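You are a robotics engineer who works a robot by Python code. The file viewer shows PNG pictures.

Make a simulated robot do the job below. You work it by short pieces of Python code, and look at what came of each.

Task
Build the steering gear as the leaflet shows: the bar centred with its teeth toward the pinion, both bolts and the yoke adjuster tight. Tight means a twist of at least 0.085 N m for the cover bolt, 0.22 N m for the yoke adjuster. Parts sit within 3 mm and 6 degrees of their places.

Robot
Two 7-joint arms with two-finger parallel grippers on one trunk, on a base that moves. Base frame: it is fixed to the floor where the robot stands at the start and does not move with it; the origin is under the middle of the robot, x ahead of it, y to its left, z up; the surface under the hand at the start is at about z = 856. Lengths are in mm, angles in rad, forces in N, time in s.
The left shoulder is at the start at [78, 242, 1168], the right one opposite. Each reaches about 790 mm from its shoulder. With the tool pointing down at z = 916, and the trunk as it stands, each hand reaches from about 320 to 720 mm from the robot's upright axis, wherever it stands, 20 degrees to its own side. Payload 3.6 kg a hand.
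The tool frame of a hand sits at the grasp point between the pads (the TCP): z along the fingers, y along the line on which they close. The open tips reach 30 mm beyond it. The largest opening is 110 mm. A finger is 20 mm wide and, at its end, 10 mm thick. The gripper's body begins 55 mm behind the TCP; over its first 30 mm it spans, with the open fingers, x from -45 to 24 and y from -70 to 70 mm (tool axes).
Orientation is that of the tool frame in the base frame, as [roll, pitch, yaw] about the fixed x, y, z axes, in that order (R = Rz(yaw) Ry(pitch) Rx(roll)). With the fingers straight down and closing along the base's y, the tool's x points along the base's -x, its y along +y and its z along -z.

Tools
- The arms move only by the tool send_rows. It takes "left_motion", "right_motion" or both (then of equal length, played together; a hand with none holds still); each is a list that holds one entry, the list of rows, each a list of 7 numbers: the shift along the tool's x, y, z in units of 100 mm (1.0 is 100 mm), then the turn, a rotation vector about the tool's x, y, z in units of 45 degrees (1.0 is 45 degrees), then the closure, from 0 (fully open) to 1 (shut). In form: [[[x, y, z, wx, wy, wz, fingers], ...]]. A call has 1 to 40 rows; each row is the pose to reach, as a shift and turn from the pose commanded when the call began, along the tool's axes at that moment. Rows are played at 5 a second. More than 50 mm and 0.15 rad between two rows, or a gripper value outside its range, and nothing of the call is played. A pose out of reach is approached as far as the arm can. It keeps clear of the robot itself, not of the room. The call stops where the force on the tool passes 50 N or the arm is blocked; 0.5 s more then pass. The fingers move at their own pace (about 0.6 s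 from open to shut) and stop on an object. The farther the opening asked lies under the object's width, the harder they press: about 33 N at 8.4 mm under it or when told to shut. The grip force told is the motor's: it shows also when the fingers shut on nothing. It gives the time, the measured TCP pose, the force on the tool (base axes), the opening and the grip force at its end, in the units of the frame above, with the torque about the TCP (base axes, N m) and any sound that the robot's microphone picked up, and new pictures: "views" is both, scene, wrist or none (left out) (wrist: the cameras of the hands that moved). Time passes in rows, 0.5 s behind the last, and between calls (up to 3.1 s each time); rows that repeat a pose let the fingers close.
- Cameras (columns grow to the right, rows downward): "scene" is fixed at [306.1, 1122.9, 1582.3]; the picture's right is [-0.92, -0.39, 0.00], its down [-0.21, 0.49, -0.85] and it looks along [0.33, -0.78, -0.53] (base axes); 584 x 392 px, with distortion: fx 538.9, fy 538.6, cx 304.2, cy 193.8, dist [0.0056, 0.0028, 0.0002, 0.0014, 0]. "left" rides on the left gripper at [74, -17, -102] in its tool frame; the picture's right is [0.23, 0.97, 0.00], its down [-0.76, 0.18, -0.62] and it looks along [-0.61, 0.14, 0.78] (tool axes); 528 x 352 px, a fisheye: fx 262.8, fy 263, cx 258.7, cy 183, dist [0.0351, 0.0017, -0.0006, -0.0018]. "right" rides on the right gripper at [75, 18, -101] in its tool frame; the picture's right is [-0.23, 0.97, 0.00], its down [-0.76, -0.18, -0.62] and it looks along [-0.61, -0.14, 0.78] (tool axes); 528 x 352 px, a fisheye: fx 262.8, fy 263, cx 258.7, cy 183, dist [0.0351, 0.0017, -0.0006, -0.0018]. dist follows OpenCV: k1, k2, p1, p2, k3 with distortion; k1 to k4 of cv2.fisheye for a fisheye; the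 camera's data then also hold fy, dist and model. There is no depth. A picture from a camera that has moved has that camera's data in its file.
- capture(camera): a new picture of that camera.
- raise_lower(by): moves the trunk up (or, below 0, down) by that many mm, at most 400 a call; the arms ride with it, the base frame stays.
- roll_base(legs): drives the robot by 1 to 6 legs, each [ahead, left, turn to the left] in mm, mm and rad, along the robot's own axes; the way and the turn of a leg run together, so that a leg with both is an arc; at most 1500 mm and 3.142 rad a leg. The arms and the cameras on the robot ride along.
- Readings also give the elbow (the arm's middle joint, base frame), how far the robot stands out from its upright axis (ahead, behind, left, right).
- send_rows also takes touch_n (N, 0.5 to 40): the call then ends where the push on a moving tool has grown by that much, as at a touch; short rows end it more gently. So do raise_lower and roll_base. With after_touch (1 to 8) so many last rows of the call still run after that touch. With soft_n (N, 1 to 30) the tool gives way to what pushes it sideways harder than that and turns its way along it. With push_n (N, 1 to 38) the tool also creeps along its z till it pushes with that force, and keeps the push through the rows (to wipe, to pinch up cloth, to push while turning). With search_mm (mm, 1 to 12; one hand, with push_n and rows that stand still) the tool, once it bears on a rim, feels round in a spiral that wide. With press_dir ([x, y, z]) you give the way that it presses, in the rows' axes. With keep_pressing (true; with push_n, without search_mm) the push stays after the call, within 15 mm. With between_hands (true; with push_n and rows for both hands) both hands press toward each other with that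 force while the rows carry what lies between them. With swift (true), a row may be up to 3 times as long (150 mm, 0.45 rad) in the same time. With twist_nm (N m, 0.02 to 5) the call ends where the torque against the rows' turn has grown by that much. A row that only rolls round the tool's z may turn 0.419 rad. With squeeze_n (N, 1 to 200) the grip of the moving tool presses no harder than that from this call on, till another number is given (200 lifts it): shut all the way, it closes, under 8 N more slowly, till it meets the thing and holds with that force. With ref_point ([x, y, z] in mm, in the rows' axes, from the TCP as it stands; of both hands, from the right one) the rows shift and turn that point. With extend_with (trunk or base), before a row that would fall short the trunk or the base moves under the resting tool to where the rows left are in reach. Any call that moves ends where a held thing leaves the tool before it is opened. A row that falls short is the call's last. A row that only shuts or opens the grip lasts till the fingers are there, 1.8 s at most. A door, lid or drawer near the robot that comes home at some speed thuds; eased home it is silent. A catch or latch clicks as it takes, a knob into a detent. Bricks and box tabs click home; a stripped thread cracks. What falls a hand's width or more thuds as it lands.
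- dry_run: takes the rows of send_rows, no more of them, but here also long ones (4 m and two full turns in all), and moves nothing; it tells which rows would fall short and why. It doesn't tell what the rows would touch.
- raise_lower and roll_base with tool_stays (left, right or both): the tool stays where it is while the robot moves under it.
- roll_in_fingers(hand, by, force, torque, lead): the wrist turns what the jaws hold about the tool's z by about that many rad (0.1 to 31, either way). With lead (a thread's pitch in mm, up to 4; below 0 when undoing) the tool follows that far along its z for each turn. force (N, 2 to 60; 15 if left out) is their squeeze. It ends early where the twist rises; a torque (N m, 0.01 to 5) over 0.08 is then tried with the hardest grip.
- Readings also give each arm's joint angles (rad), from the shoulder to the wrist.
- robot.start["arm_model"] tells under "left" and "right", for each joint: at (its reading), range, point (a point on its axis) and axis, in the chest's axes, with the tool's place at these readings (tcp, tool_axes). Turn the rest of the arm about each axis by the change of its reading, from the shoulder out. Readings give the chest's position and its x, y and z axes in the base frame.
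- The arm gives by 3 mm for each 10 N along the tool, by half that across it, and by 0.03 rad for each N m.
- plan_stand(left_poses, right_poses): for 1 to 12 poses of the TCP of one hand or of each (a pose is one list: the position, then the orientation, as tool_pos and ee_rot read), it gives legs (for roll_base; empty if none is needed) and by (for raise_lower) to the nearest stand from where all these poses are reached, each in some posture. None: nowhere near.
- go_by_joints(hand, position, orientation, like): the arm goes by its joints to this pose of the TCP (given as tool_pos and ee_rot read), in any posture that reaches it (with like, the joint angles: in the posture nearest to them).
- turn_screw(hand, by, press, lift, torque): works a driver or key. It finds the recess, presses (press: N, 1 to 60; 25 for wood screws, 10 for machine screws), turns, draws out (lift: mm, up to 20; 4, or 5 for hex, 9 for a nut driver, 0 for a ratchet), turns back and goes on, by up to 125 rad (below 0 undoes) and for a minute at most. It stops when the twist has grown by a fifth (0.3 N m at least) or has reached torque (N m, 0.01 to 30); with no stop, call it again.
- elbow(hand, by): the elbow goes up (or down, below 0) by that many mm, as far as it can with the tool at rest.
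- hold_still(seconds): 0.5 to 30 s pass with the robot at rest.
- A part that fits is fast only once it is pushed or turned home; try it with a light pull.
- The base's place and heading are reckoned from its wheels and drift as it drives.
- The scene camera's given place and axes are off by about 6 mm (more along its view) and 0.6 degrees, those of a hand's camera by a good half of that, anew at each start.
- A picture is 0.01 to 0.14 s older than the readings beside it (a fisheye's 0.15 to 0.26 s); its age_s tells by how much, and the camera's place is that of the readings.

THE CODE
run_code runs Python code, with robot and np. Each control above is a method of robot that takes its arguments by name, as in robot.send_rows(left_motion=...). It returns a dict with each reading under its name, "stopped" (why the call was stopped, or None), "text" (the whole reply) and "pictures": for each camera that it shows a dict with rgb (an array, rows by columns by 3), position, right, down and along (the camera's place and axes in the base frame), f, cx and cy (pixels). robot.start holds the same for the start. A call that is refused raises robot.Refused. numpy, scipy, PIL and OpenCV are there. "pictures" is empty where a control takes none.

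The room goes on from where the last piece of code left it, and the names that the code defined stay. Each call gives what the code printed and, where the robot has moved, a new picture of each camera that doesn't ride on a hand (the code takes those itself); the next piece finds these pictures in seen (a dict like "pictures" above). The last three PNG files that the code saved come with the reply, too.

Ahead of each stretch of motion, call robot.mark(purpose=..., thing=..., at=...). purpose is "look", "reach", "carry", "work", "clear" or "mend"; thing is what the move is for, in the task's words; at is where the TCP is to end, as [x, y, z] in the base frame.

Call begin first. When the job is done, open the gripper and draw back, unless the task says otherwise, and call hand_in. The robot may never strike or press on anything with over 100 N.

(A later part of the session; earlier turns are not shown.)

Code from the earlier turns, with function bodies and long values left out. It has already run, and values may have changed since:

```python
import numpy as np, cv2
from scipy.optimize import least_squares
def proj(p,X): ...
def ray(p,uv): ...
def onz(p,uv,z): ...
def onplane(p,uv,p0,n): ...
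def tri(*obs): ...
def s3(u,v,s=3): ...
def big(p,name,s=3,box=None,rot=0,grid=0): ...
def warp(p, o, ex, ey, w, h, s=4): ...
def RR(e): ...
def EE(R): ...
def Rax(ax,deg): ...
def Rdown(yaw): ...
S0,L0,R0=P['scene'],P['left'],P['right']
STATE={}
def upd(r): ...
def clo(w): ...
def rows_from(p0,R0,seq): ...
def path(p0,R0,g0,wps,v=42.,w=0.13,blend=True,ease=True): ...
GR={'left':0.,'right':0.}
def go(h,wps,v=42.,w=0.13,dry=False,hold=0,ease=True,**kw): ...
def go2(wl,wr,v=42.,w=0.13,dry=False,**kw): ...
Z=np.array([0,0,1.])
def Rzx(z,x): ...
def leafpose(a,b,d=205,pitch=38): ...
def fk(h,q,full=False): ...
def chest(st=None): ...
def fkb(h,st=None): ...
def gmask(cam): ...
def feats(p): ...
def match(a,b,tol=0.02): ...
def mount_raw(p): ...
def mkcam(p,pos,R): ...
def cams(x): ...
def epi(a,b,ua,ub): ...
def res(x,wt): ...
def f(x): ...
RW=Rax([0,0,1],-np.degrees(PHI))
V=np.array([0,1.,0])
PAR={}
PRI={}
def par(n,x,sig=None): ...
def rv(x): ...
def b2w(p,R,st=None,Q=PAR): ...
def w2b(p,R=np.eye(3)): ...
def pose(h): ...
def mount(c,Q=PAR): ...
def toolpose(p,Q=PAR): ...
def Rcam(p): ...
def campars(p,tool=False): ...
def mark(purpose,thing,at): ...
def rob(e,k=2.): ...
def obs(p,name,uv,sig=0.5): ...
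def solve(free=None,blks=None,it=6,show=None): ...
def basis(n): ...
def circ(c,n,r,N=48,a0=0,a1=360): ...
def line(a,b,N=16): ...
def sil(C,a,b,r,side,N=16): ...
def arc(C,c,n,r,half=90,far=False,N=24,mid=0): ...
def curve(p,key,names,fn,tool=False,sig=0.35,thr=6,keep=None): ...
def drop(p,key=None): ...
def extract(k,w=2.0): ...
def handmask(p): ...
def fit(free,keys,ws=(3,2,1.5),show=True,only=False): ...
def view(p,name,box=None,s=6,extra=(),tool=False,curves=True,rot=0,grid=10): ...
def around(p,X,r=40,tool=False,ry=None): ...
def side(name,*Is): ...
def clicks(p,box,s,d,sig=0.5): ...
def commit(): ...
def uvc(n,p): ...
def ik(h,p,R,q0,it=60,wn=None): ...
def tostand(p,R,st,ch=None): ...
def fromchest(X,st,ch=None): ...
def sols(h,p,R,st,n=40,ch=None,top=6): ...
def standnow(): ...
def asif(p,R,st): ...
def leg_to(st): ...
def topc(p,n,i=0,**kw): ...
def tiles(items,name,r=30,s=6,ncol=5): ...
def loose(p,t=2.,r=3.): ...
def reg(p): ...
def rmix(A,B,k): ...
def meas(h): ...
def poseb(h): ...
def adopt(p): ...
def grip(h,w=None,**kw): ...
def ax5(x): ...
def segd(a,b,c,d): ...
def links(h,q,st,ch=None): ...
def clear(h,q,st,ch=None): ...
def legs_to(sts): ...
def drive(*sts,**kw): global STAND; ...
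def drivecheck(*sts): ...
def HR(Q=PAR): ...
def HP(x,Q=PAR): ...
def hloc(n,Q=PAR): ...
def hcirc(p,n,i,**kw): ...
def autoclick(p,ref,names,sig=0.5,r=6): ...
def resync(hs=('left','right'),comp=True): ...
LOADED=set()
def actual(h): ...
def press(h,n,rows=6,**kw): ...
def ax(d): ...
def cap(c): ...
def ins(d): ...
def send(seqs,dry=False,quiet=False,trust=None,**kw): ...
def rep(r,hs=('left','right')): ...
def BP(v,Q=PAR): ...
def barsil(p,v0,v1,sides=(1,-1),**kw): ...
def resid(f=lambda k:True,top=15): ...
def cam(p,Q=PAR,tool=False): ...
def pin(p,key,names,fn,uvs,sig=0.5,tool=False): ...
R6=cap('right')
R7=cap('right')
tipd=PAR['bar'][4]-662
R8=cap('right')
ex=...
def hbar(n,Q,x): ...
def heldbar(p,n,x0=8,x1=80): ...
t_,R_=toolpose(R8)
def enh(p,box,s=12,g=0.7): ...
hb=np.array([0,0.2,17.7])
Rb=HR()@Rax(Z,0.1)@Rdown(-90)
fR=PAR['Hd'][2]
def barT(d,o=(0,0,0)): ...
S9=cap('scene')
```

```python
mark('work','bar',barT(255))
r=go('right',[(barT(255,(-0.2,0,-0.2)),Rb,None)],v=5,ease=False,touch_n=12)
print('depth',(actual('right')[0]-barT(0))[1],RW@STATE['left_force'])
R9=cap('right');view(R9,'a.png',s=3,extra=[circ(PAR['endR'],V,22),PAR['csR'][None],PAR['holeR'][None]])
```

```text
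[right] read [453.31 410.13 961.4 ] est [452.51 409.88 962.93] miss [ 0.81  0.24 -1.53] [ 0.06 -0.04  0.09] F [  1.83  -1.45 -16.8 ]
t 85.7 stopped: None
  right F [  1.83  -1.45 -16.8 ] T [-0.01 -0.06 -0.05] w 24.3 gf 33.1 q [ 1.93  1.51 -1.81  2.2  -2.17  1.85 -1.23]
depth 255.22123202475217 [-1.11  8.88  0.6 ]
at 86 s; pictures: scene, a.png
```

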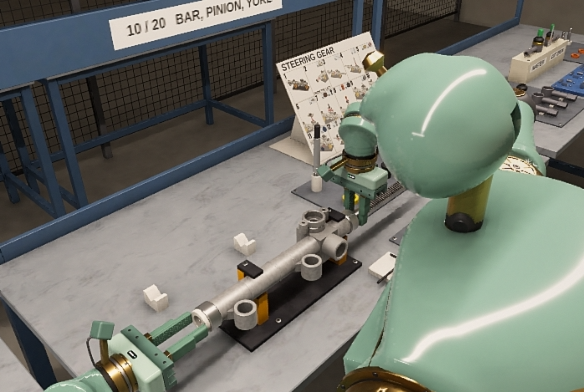

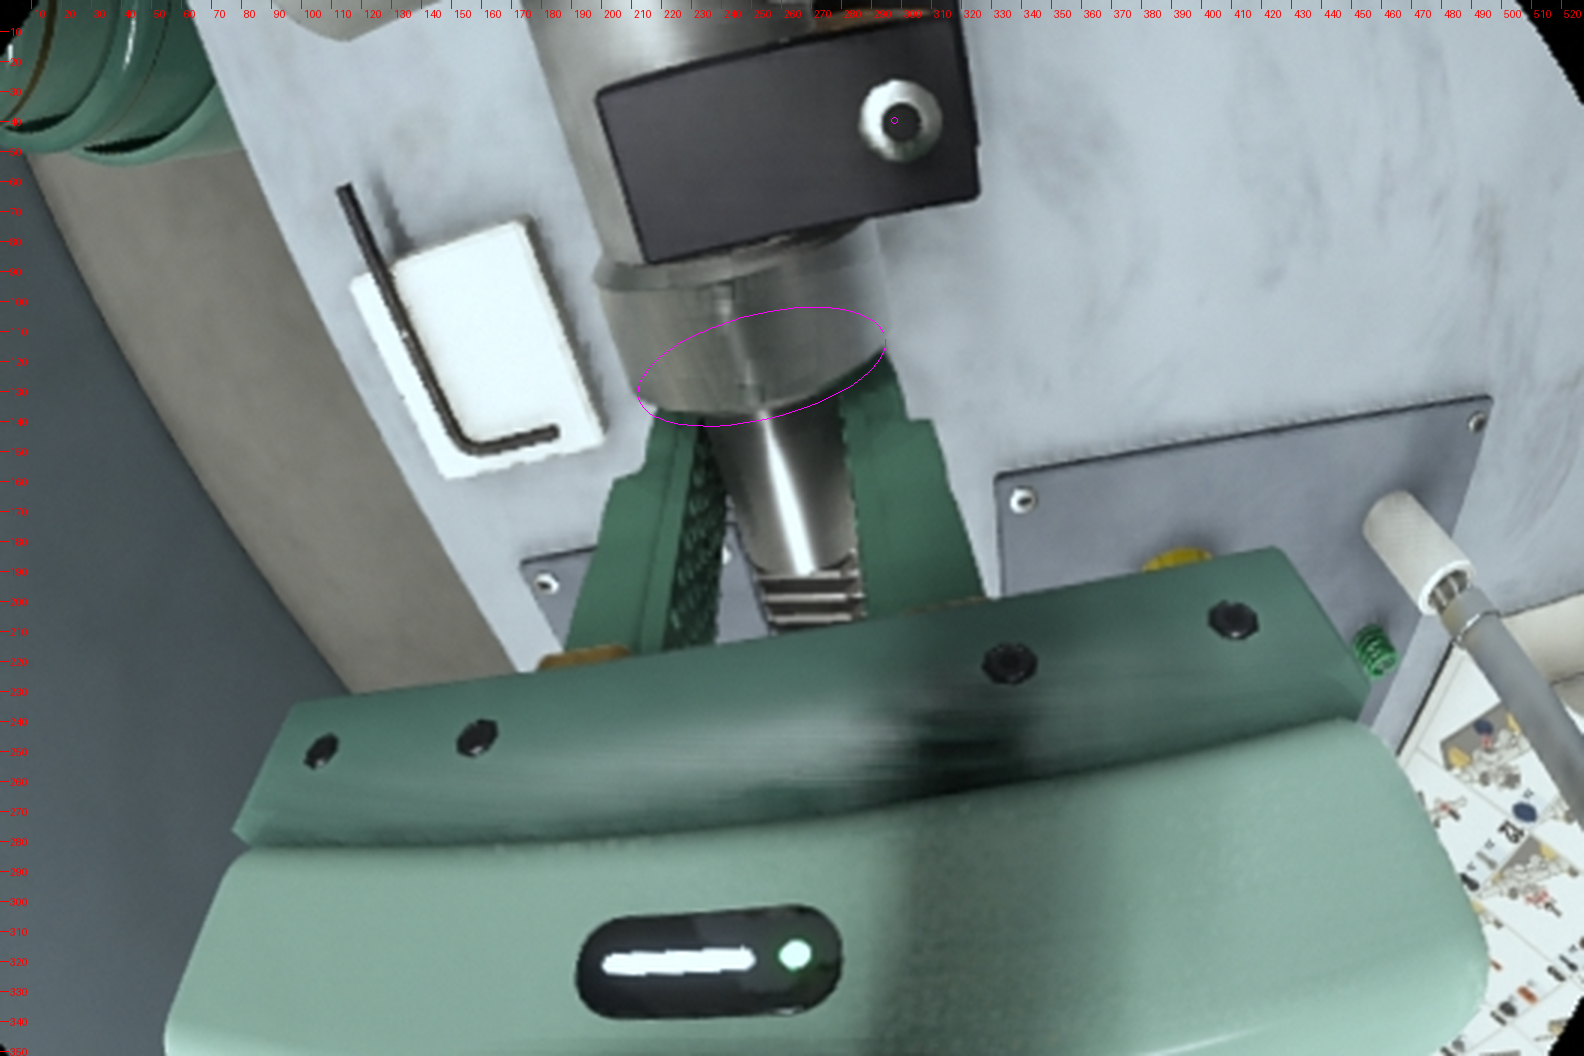

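```python
p,R=pose('right');LOADED.discard('right')
rend=fR+255-549.5
g2=HP([-0.2,rend+45,16.5])
mark('reach','bar',g2)
s=[(p+[0,0,-0.5],R,clo(44))]+path(p,R,clo(44),[(g2,Rb,None)],v=40)+[(g2,Rb,clo(44))]
r=send({'right':s})
R10=cap('right');S10=cap('scene');L21=cap('left')
view(R10,'a.png',s=3);view(L21,'b.png',(205,55,350,190),6)
```

```text
[right] read [454.82 177.87 961.05] est [455.58 178.25 961.67] miss [-1.09 -0.54 -0.88] [0.06 0.09 0.09] F [-0.42  0.27 -0.1 ]
t 88.7 stopped: None
  right F [-0.42  0.27 -0.1 ] T [-0.02 -0.01  0.03] w 44.2 gf 0.0 q [ 1.83  1.82 -1.66  1.69 -2.2   1.9  -2.08]
at 89 s; pictures: scene, a.png, b.png
```

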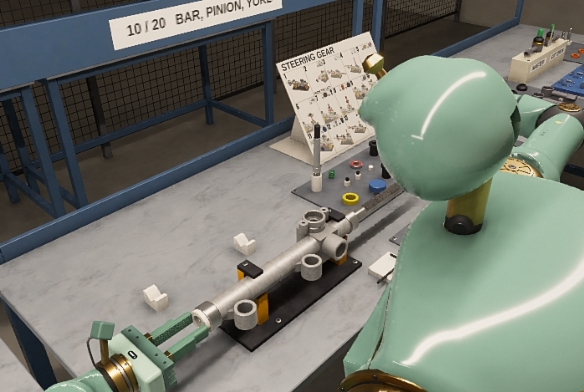

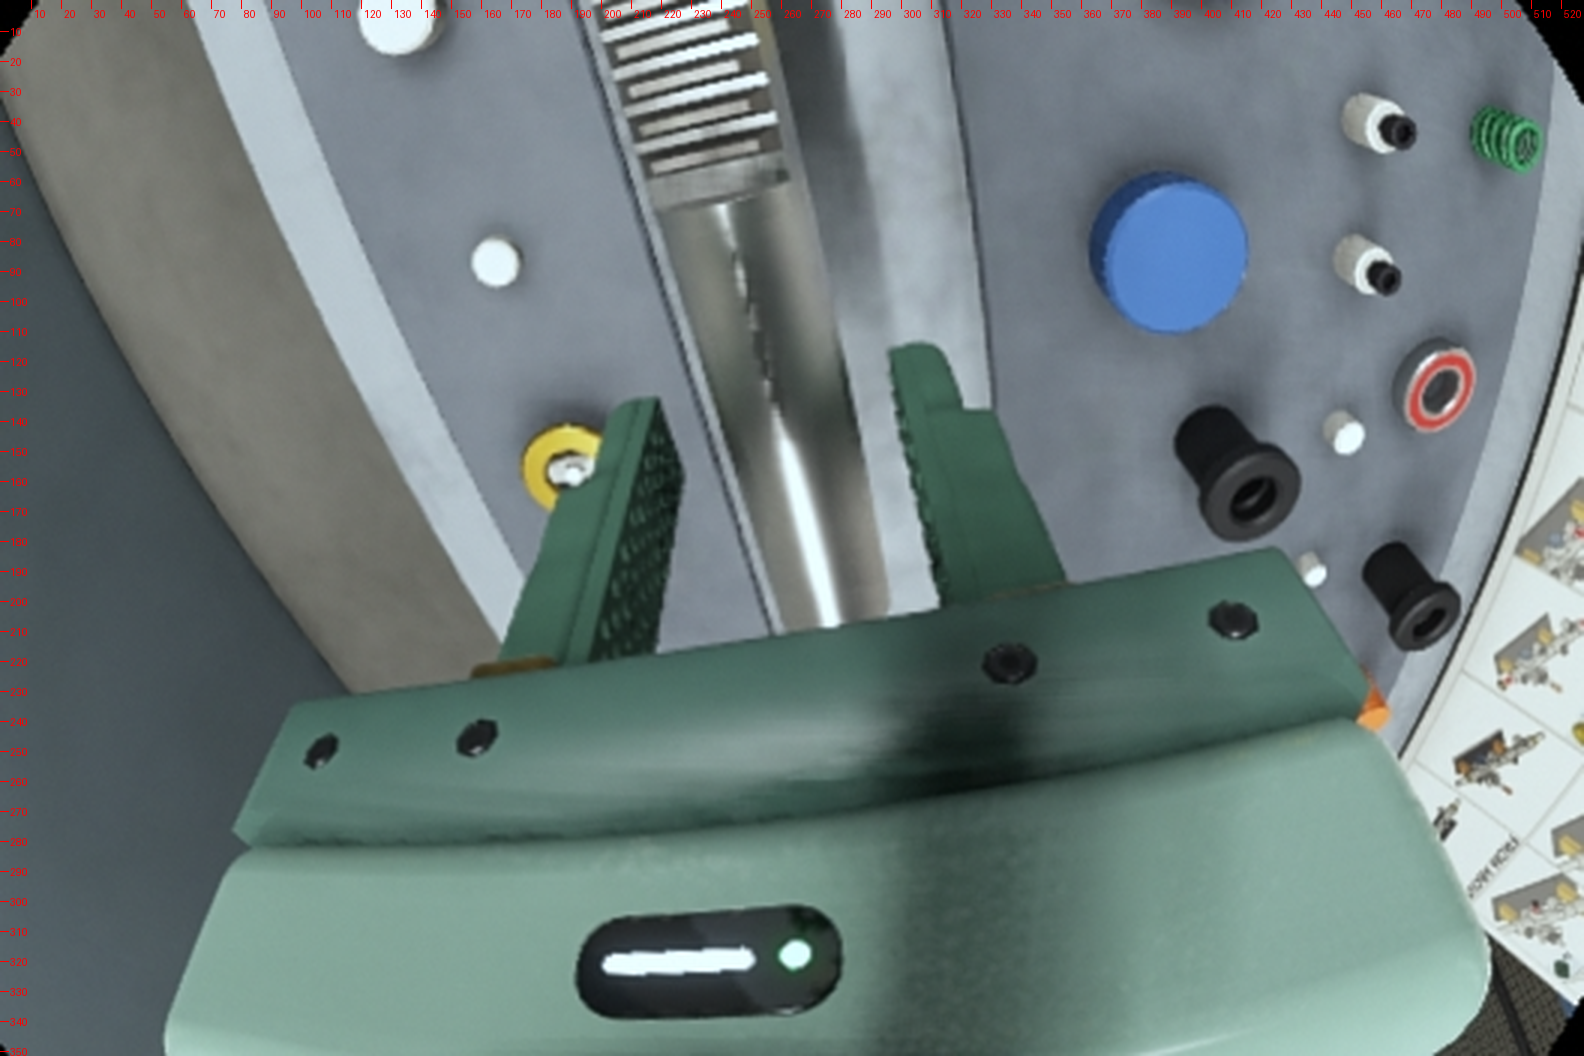

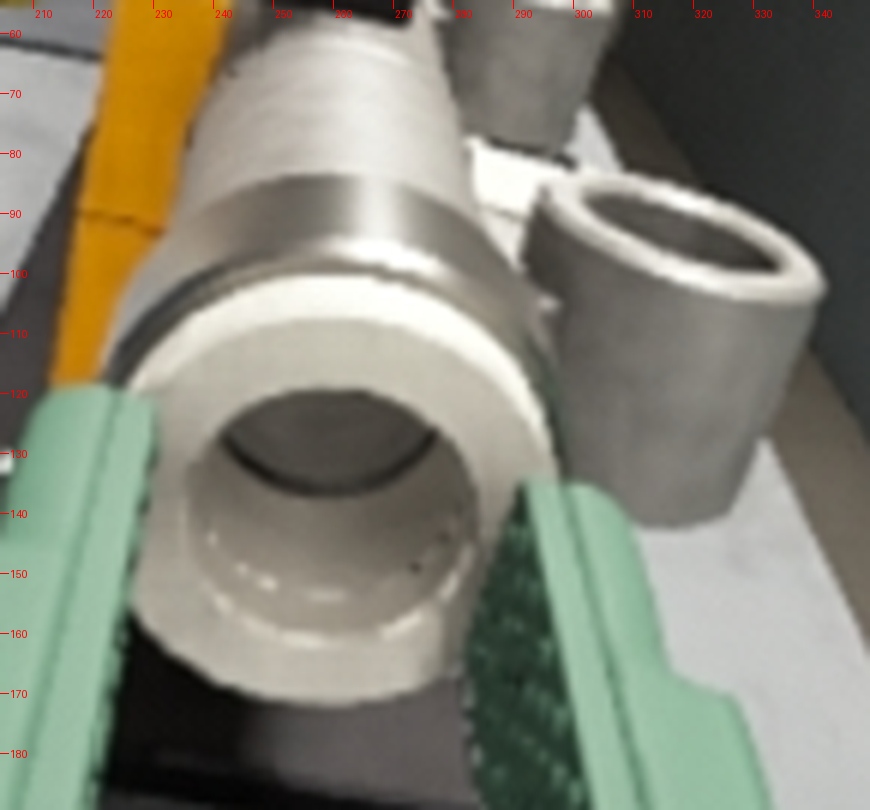

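```python
heldbar(R10,'hr10',-15,42);PRI['hr10']=(np.array([1,18.,0,-5]),np.array([3,5,6,6.]));PAR['hr10'][:]=[1,18.5,0,-5]
fit(['hr10'],lambda k:k[0]==R10['id'],(2,1.5,1.2))
r=grip('right')
R11=cap('right')
heldbar(R11,'hr11',12,45);PRI['hr11']=(np.array([0.2,18.,2,-5]),np.array([1,5,4,6.]));PAR['hr11'][:]=[0.2,PAR['hr10'][1],2,-5]
fit(['hr11'],lambda k:k[0]==R11['id'],(2,1.5,1.2))
side('a.png',view(R10,'tmp.jpg',(185,0,305,210),6),view(R11,'tmp.jpg',(185,0,305,210),6))
view(R11,'b.png',(185,0,280,80),16,grid=5)
```

```text
cost 3 n 48 last step 0.00
  hr10 [ 0.93 17.84  4.59 -3.85] +- [0.13 0.59 2.8  5.87]
  [right] read [455.17 177.79 961.05] est [455.54 178.2  961.61] miss [-0.41 -0.46 -0.62] [ 0.02  0.09 -0.02] F [ 1.07 -0.35  0.31]
t 89.7 stopped: None
  right F [ 1.7  -0.53  0.5 ] T [ 0.01 -0.04  0.01] w 24.3 gf 33.1 q [ 1.83  1.82 -1.66  1.69 -2.2   1.9  -2.07]
cost 10 n 71 last step 0.02
  hr11 [ 0.38 13.32  4.61 -4.86] +- [0.13 0.47 3.17 5.9 ]
at 90 s; pictures: scene, a.png, b.png
```

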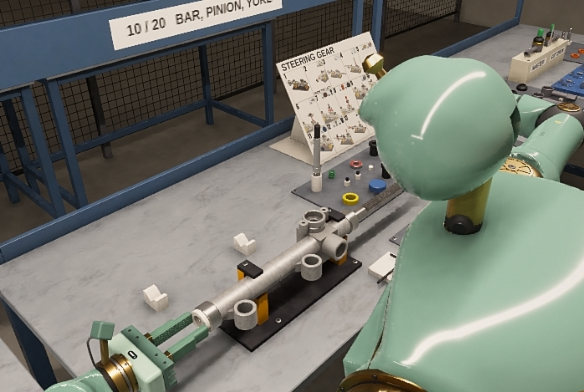

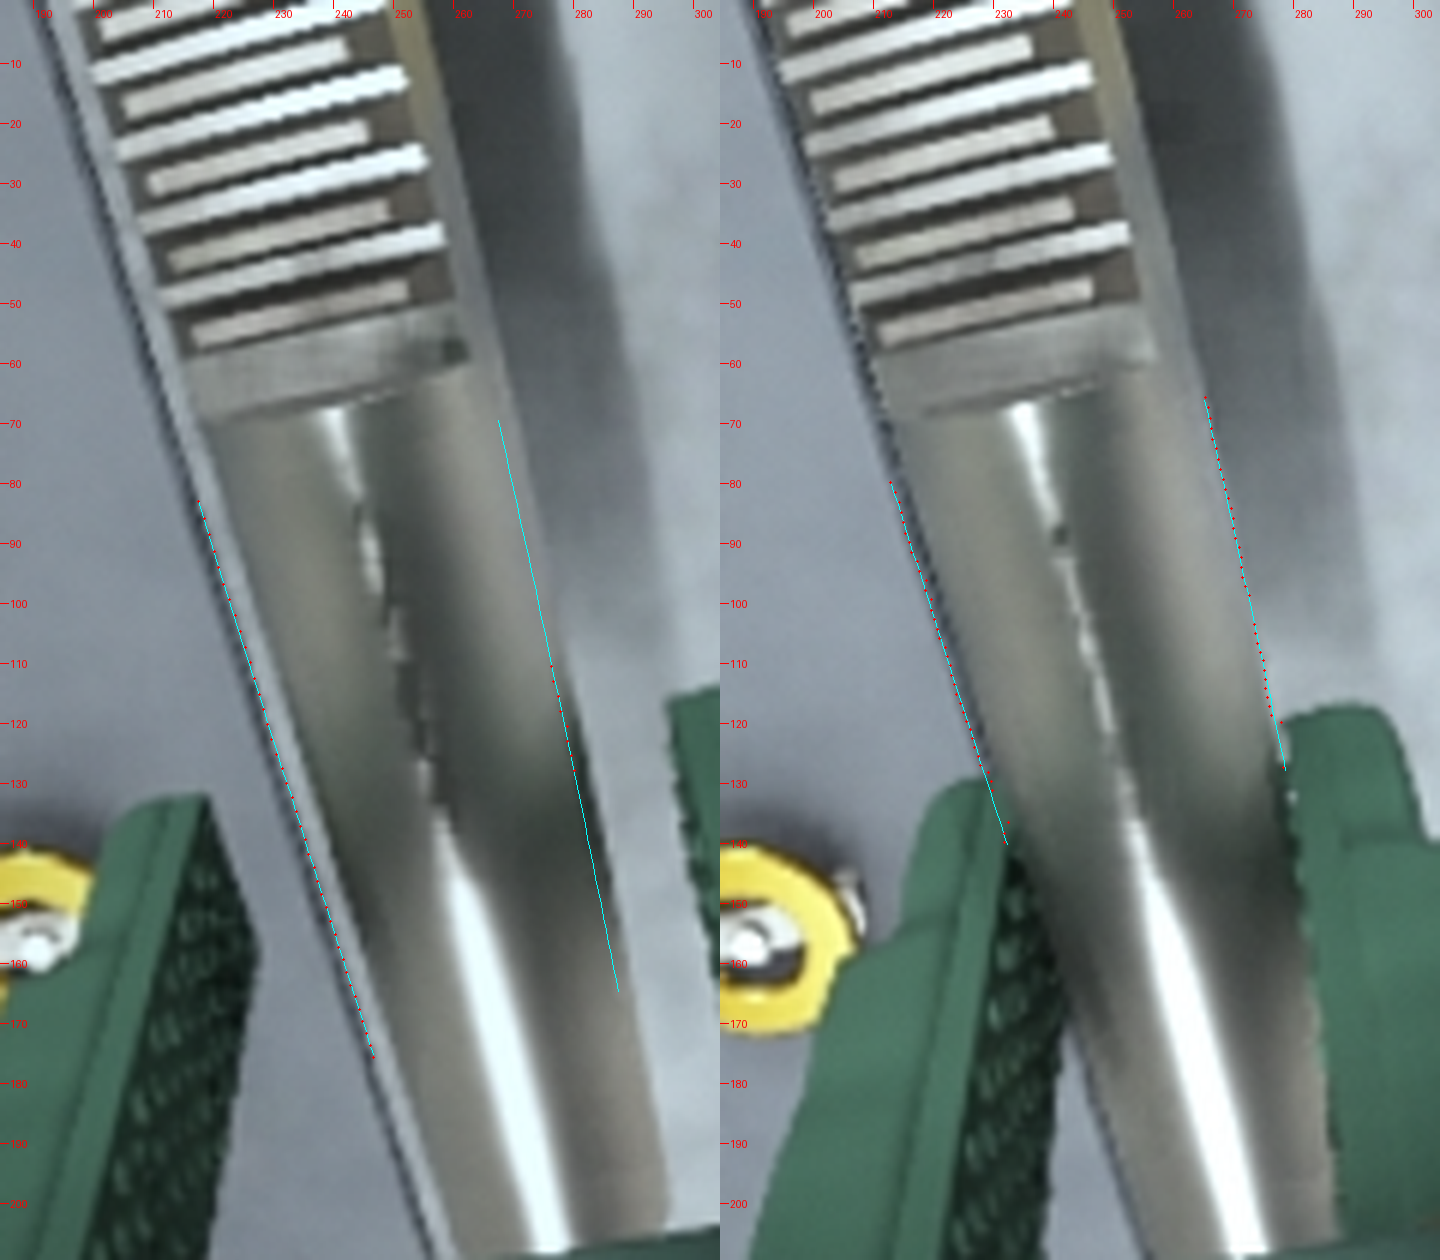

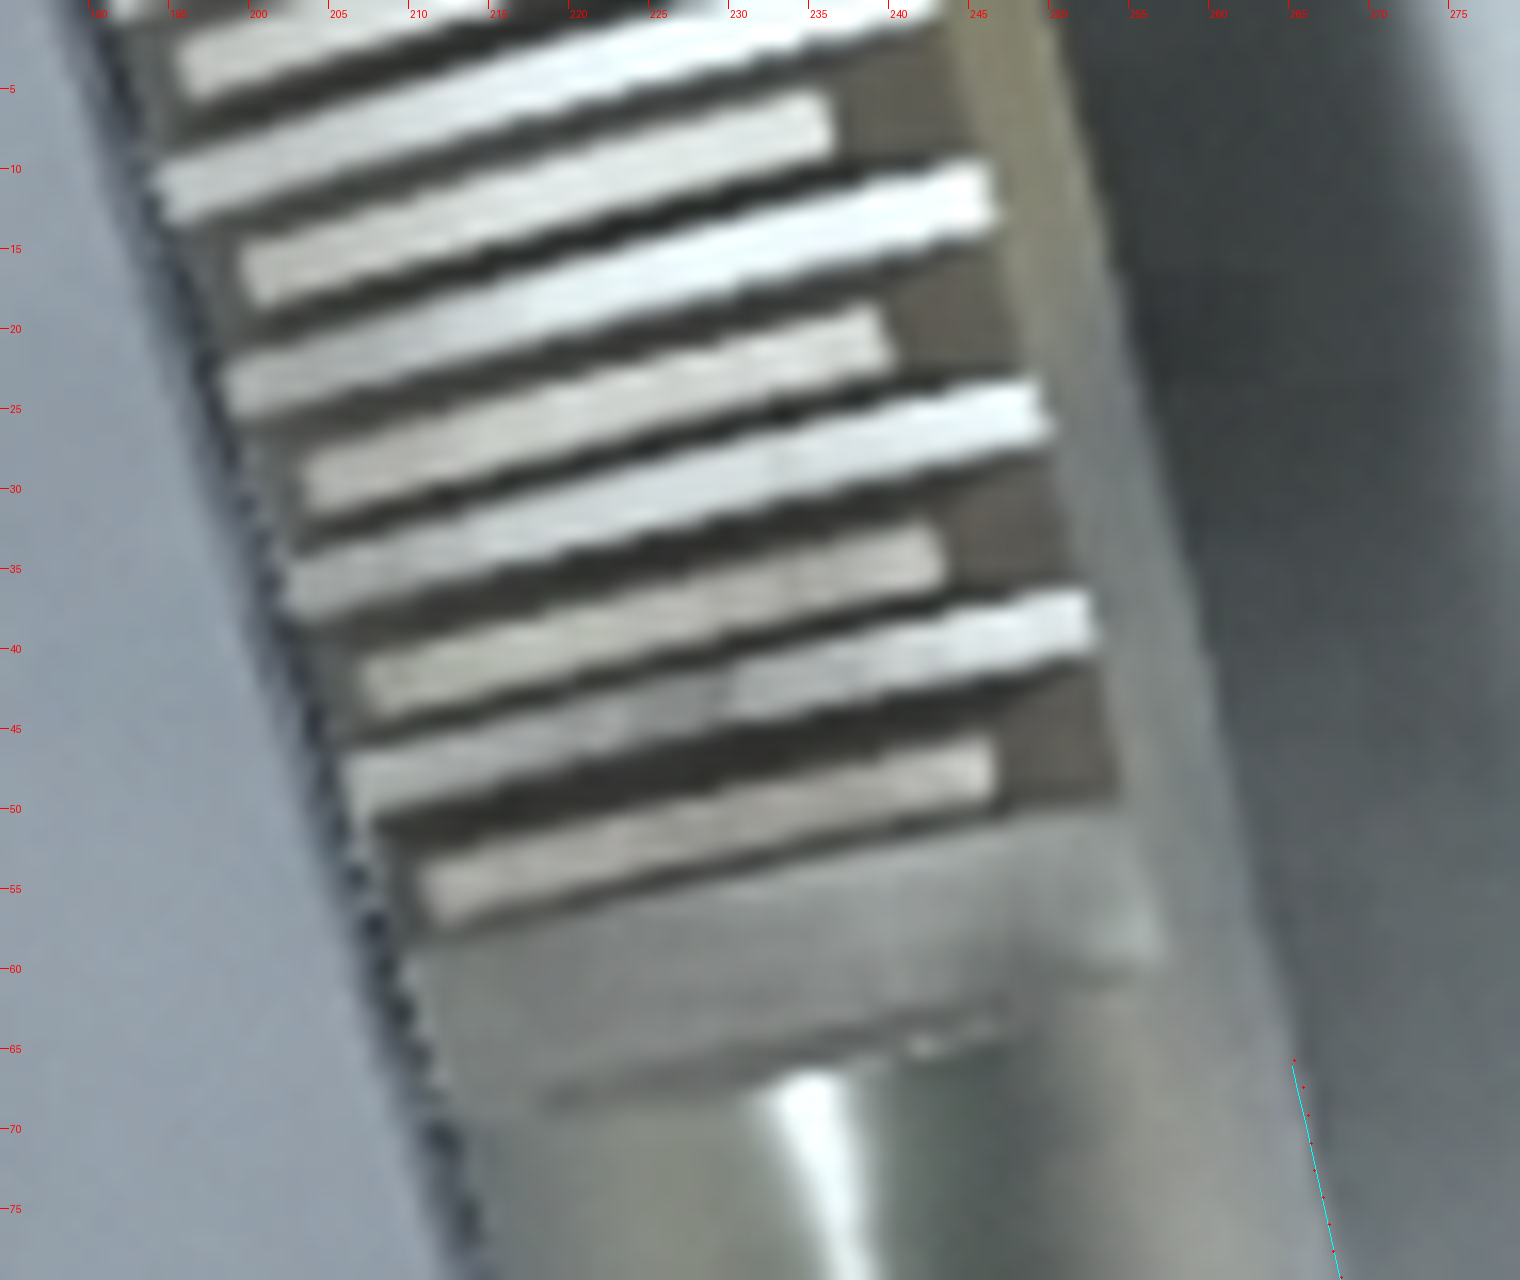

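```python
drop(R10,'hbar');drop(R11,'hbar')
C=cam(R11,PAR,True);rb=12.43
tl=np.array([(199.8,17.0),(203.6,30),(207.4,42.7),(211,55.3)]);tr=np.array([(236.5,7.3),(240,20.6),(243.4,34.2),(246.7,47.6)])
rl=np.array([(198.6,24.2),(202.5,36.8),(206,48.7)]);rr=np.array([(246.6,11.6),(249.9,25.1),(252.8,38.4)])
def onbar(x,a,y0,z0,yaw): return np.c_[x,y0+yaw*1e-3*x+rb*np.sin(a),z0-rb*np.cos(a)+0*x]
def f(q):
    y0,z0,roll,tt,trr,x0,pitch,yaw=q
    xt=x0+pitch*np.arange(4)[::-1];xr=x0+pitch*(np.arange(3)[::-1]+.5)
    o=[proj(C,onbar(xt,roll-tt,y0,z0,yaw))-tl,proj(C,onbar(xt,roll+tt,y0,z0,yaw))-tr,proj(C,onbar(xr,roll-trr,y0,z0,yaw))-rl,proj(C,onbar(xr,roll+trr,y0,z0,yaw))-rr]
    e=[]
    S=[proj(C,sil(C,[10,y0+yaw*.01,z0],[90,y0+yaw*.09,z0],rb,s,200)) for s in(1,-1)];S=max(S,key=lambda a:a[0,0])
    for u,v in((250.5,2),(257,30),(265.5,66),(272,97)): e.append(np.interp(v,S[::-1,1],S[::-1,0])-u)
    return np.r_[np.concatenate(o).ravel()/.4,np.array(e)/.4,(z0-18.3)/1.5,(y0-.3)/.4]
s=least_squares(f,[.3,18,-.2,.7,1.05,55,5.9,3]);cov=np.linalg.inv(s.jac.T@s.jac);print(s.x,np.degrees(s.x[2:5]),np.degrees(np.sqrt(cov[2,2])),np.sqrt(cov[1,1]),s.cost)
```

```text
[ 0.03 18.7  -0.16  0.73  1.1  56.28  5.97  9.31] [-8.93 41.76 63.19] 0.8913239358477335 0.7433779980041405 5.486232319337024
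at 90 s; pictures: none, as the robot has not moved
```

```python
p,R=pose('right');av=HR()@V
t=p+av*(469.7-255)+[0.3,0,0]
mark('work','bar',t)
r=go('right',[(t,R,None)],v=5,ease=False,touch_n=14)
print('depth',255+(actual('right')[0]-p)@av,'left F',RW@STATE['left_force'])
L22=cap('left');R12=cap('right');S11=cap('scene')
view(L22,'a.png',(180,55,350,250),5);view(R12,'b.png',s=2);view(S11,'c.png',(130,170,400,370),6)
```

```text
t 95.5 stopped: stopped in row 27 (right hand): the force on the tool changed by as much as was asked; the commanded pose now lies on the row's line, as far along as the tool got
  right F [0.01 5.35 1.3 ] T [ 0.09  0.   -0.03] w 24.2 gf 32.8 q [ 1.84  1.73 -1.7   2.03 -2.21  1.9  -1.64]
depth 377.61016617831956 left F [-0.35  0.08  0.1 ]
at 96 s; pictures: scene, a.png, b.png, c.png
```

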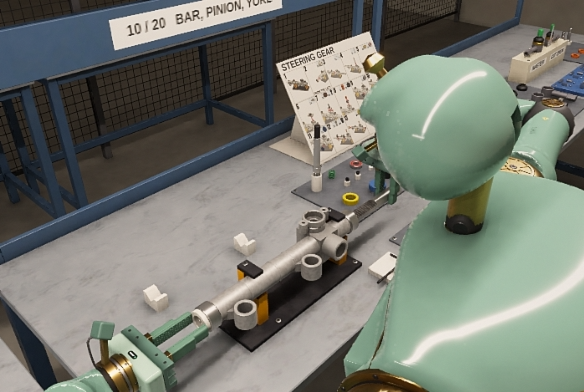

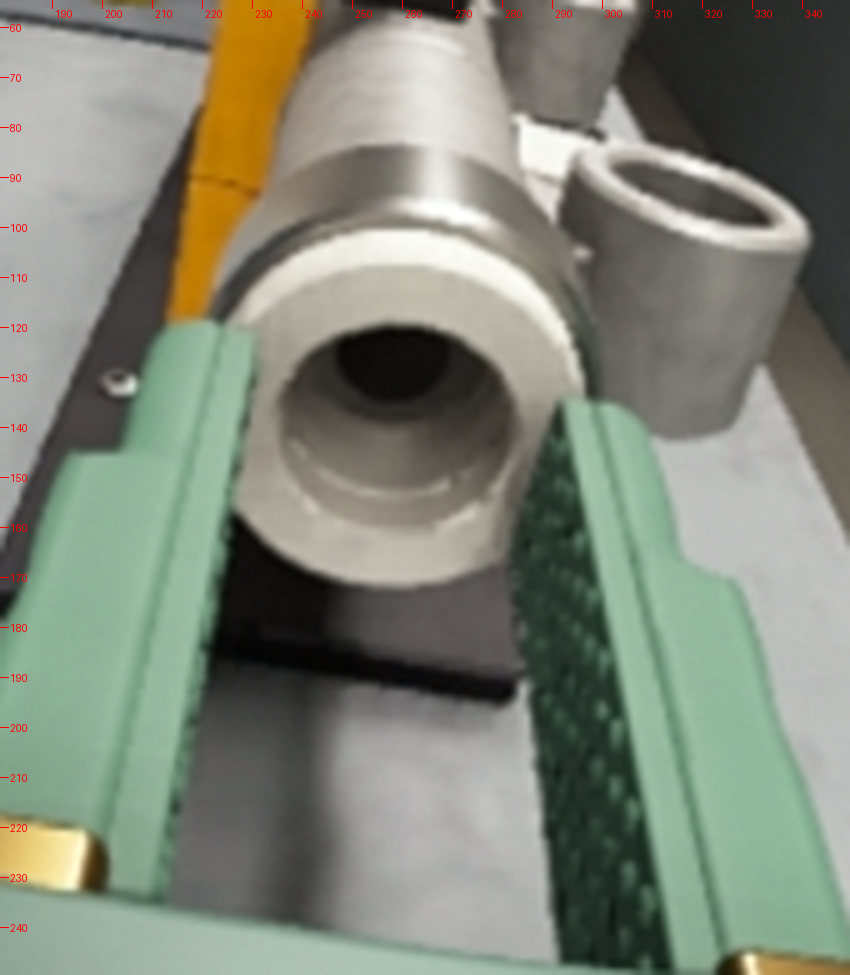

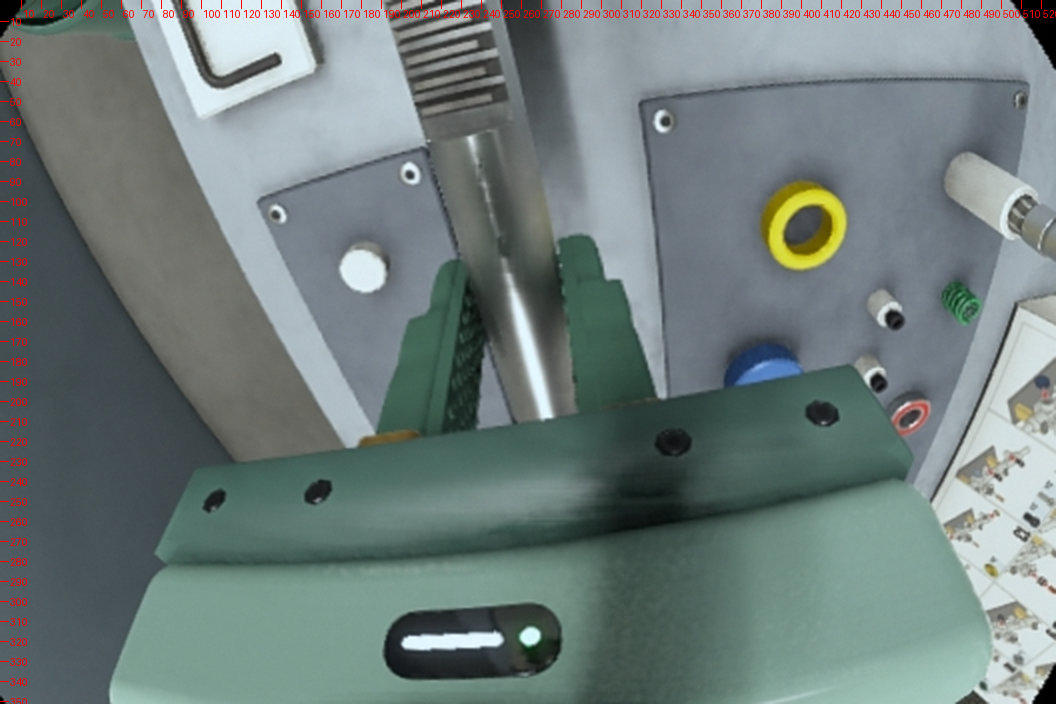

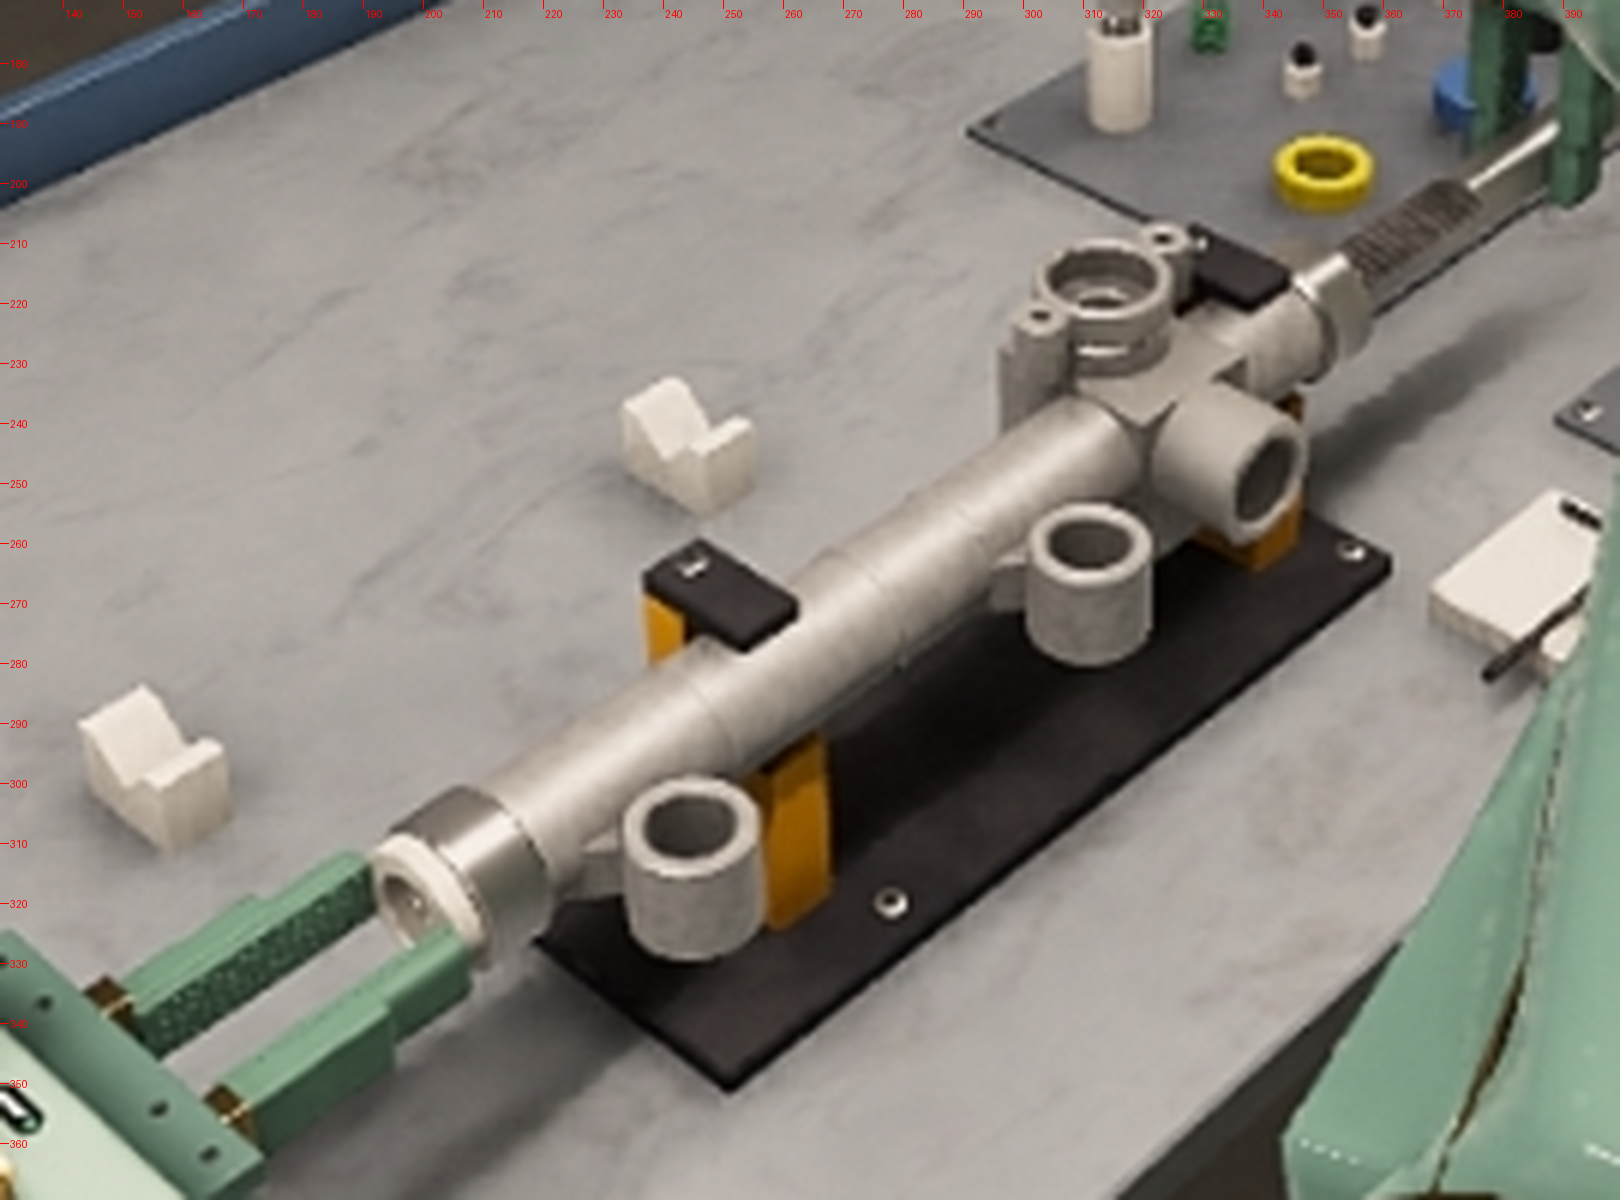

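```python
print(r['text'])
p=L22;loose(p,2,3)
par('bpL22',[0,7.9,0],[1,2,1]);par('tipb',[0,-12,-1,7],[2,2.5,3,1])
c=lambda Q,n='bpL22',d=0:HP(Q[n]+[0,Q['Hd'][3]-d,0],Q)
curve(p,'col',['H','Hd','collar'],lambda Q,C:arc(C,HP([0,Q['Hd'][3]-Q['collar'][0],0],Q),HR(Q)@V,Q['collar'][1],40,N=20))
curve(p,'face',['H','Hd','bpL22','bD'],lambda Q,C:circ(c(Q),HR(Q)@V,Q['bD'][0],60),thr=4)
curve(p,'mouth',['H','Hd','bpL22','bD'],lambda Q,C:arc(C,c(Q),HR(Q)@V,Q['bD'][1],70))
for i in(0,1): topc(p,'eye2',i)
fit(['bpL22','e%d'%p['id']],lambda k:k[0]==p['id'],(3,2,1.5))
curve(p,'hole',['H','Hd','tipb'],lambda Q,C:arc(C,HP(Q['tipb'][:3]+[0,Q['Hd'][3],0],Q),HR(Q)@V,Q['tipb'][3],110,far=True),thr=4)
fit(['tipb'],lambda k:k[0]==p['id'] and k[1]=='hole',(4,3,2,1.5))
side('a.png',view(p,'tmp.jpg',(225,100,295,175),12),enh(p,(225,100,295,175),12,0.6))
```

```text
time_s: 95.5
left_tool_pos: [716.9, 638.1, 943.0]
left_ee_rot: [-2.126, -1.565, -2.939]
left_force: [-0.3, 0.2, 0.1]
left_torque: [0.01, 0.0, 0.0]
left_width: 30.7
left_finger_force: 0.1
left_joint angles: [0.745, 0.419, -0.639, 1.442, 2.632, -1.545, 2.159]
left_elbow: [535.5, 970.7, 930.3]
right_tool_pos: [525.7, 116.9, 961.7]
right_ee_rot: [-3.139, 0.008, 1.22]
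right_force: [1.9, 5.0, 1.3]
right_torque: [0.09, -0.03, -0.03]
right_width: 24.2
right_finger_force: 32.8
right_joint angles: [1.845, 1.73, -1.695, 2.03, -2.21, 1.901, -1.642]
right_elbow: [237.4, 91.7, 1158.1]
right joints allow a turn about the tool's z of: [4.712, -1.396]
trunk travel left (down, up): [-278.0, 485.0]
robot x, y, heading: [242.0, 652.3, -0.111]
stands out: [580.0, 302.0, 430.0, 613.0]
chest position: [301.2, 643.0, 1165.4]
chest axes: [[0.9796, -0.1098, -0.1682], [0.1113, 0.9938, -0.0005], [0.1672, -0.0183, 0.9857]]
stopped in row 27 (right hand): the force on the tool changed by as much as was asked; the commanded pose now lies on the row's line, as far along as the tool got
cost 46 n 148 last step 0.06
  bpL22 [ 0.13  7.95 -0.68] +- [0.23 0.83 0.31]
cost 2 n 23 last step 0.01
  tipb [  0.37 -12.21  -0.66   6.88] +- [0.28 2.28 1.14 0.19]
at 96 s; pictures: a.png
```

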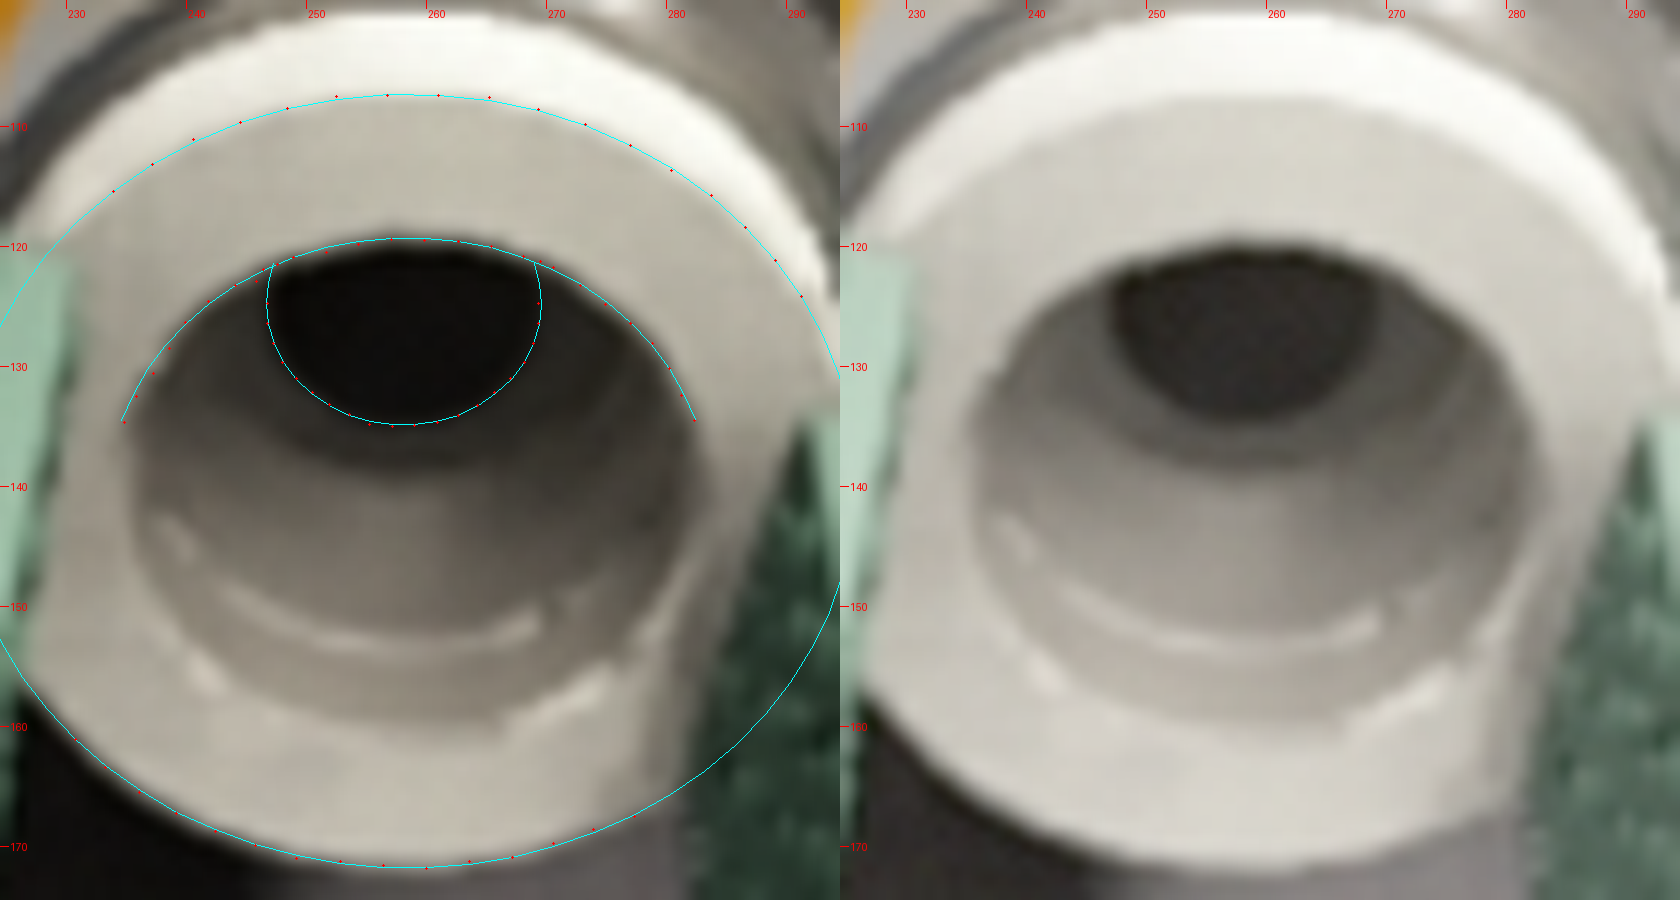

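```python
adopt(L22);pl,Rl=pose('left');pr,Rr=pose('right')
print(pr,actual('right')[0],t)
sr=path(pr,Rr,1.,[(t,Rr,None)],v=5,ease=False)
sl=[(pl-av*d,Rl,GR['left']) for d in(2.5,5)]
mark('work','bar',t)
r=send({'left':sl,'right':sr},touch_n=28)
print('depth',469.7+(actual('right')[0]-t)@av)
L23=cap('left');R13=cap('right');S12=cap('scene')
view(L23,'a.png',(180,55,350,250),5);view(R13,'b.png',s=2);view(S12,'c.png',(130,170,400,370),6)
```

```text
[454.02 300.8  961.61] [454.09 300.8  961.59] [452.87 392.88 961.61]
  [left] read [446.82 855.79 943.29] est [447.42 850.67 944.55] miss [-0.58  5.11 -1.27] [ 0.04 -0.08  0.11] F [-2.62 15.15  0.  ]
  [right] read [454.14 384.43 962.28] est [452.87 392.88 961.61] miss [ 1.24 -8.45  0.68] [-0.84 -0.35 -0.24] F [ -0.61 -23.85   5.7 ]
t 99.7 stopped: None
  left F [-2.62 15.15  0.  ] T [-0.08 -0.02 -0.14] w 30.7 gf 0.1 q [ 0.75  0.42 -0.64  1.44  2.64 -1.55  2.16]
  right F [ -0.61 -23.85   5.7 ] T [-0.41  0.01  0.2 ] w 24.2 gf 33.1 q [ 1.81  1.57 -1.68  2.17 -2.21  1.88 -1.32]
depth 461.23273774169695
at 100 s; pictures: scene, a.png, b.png, c.png
```

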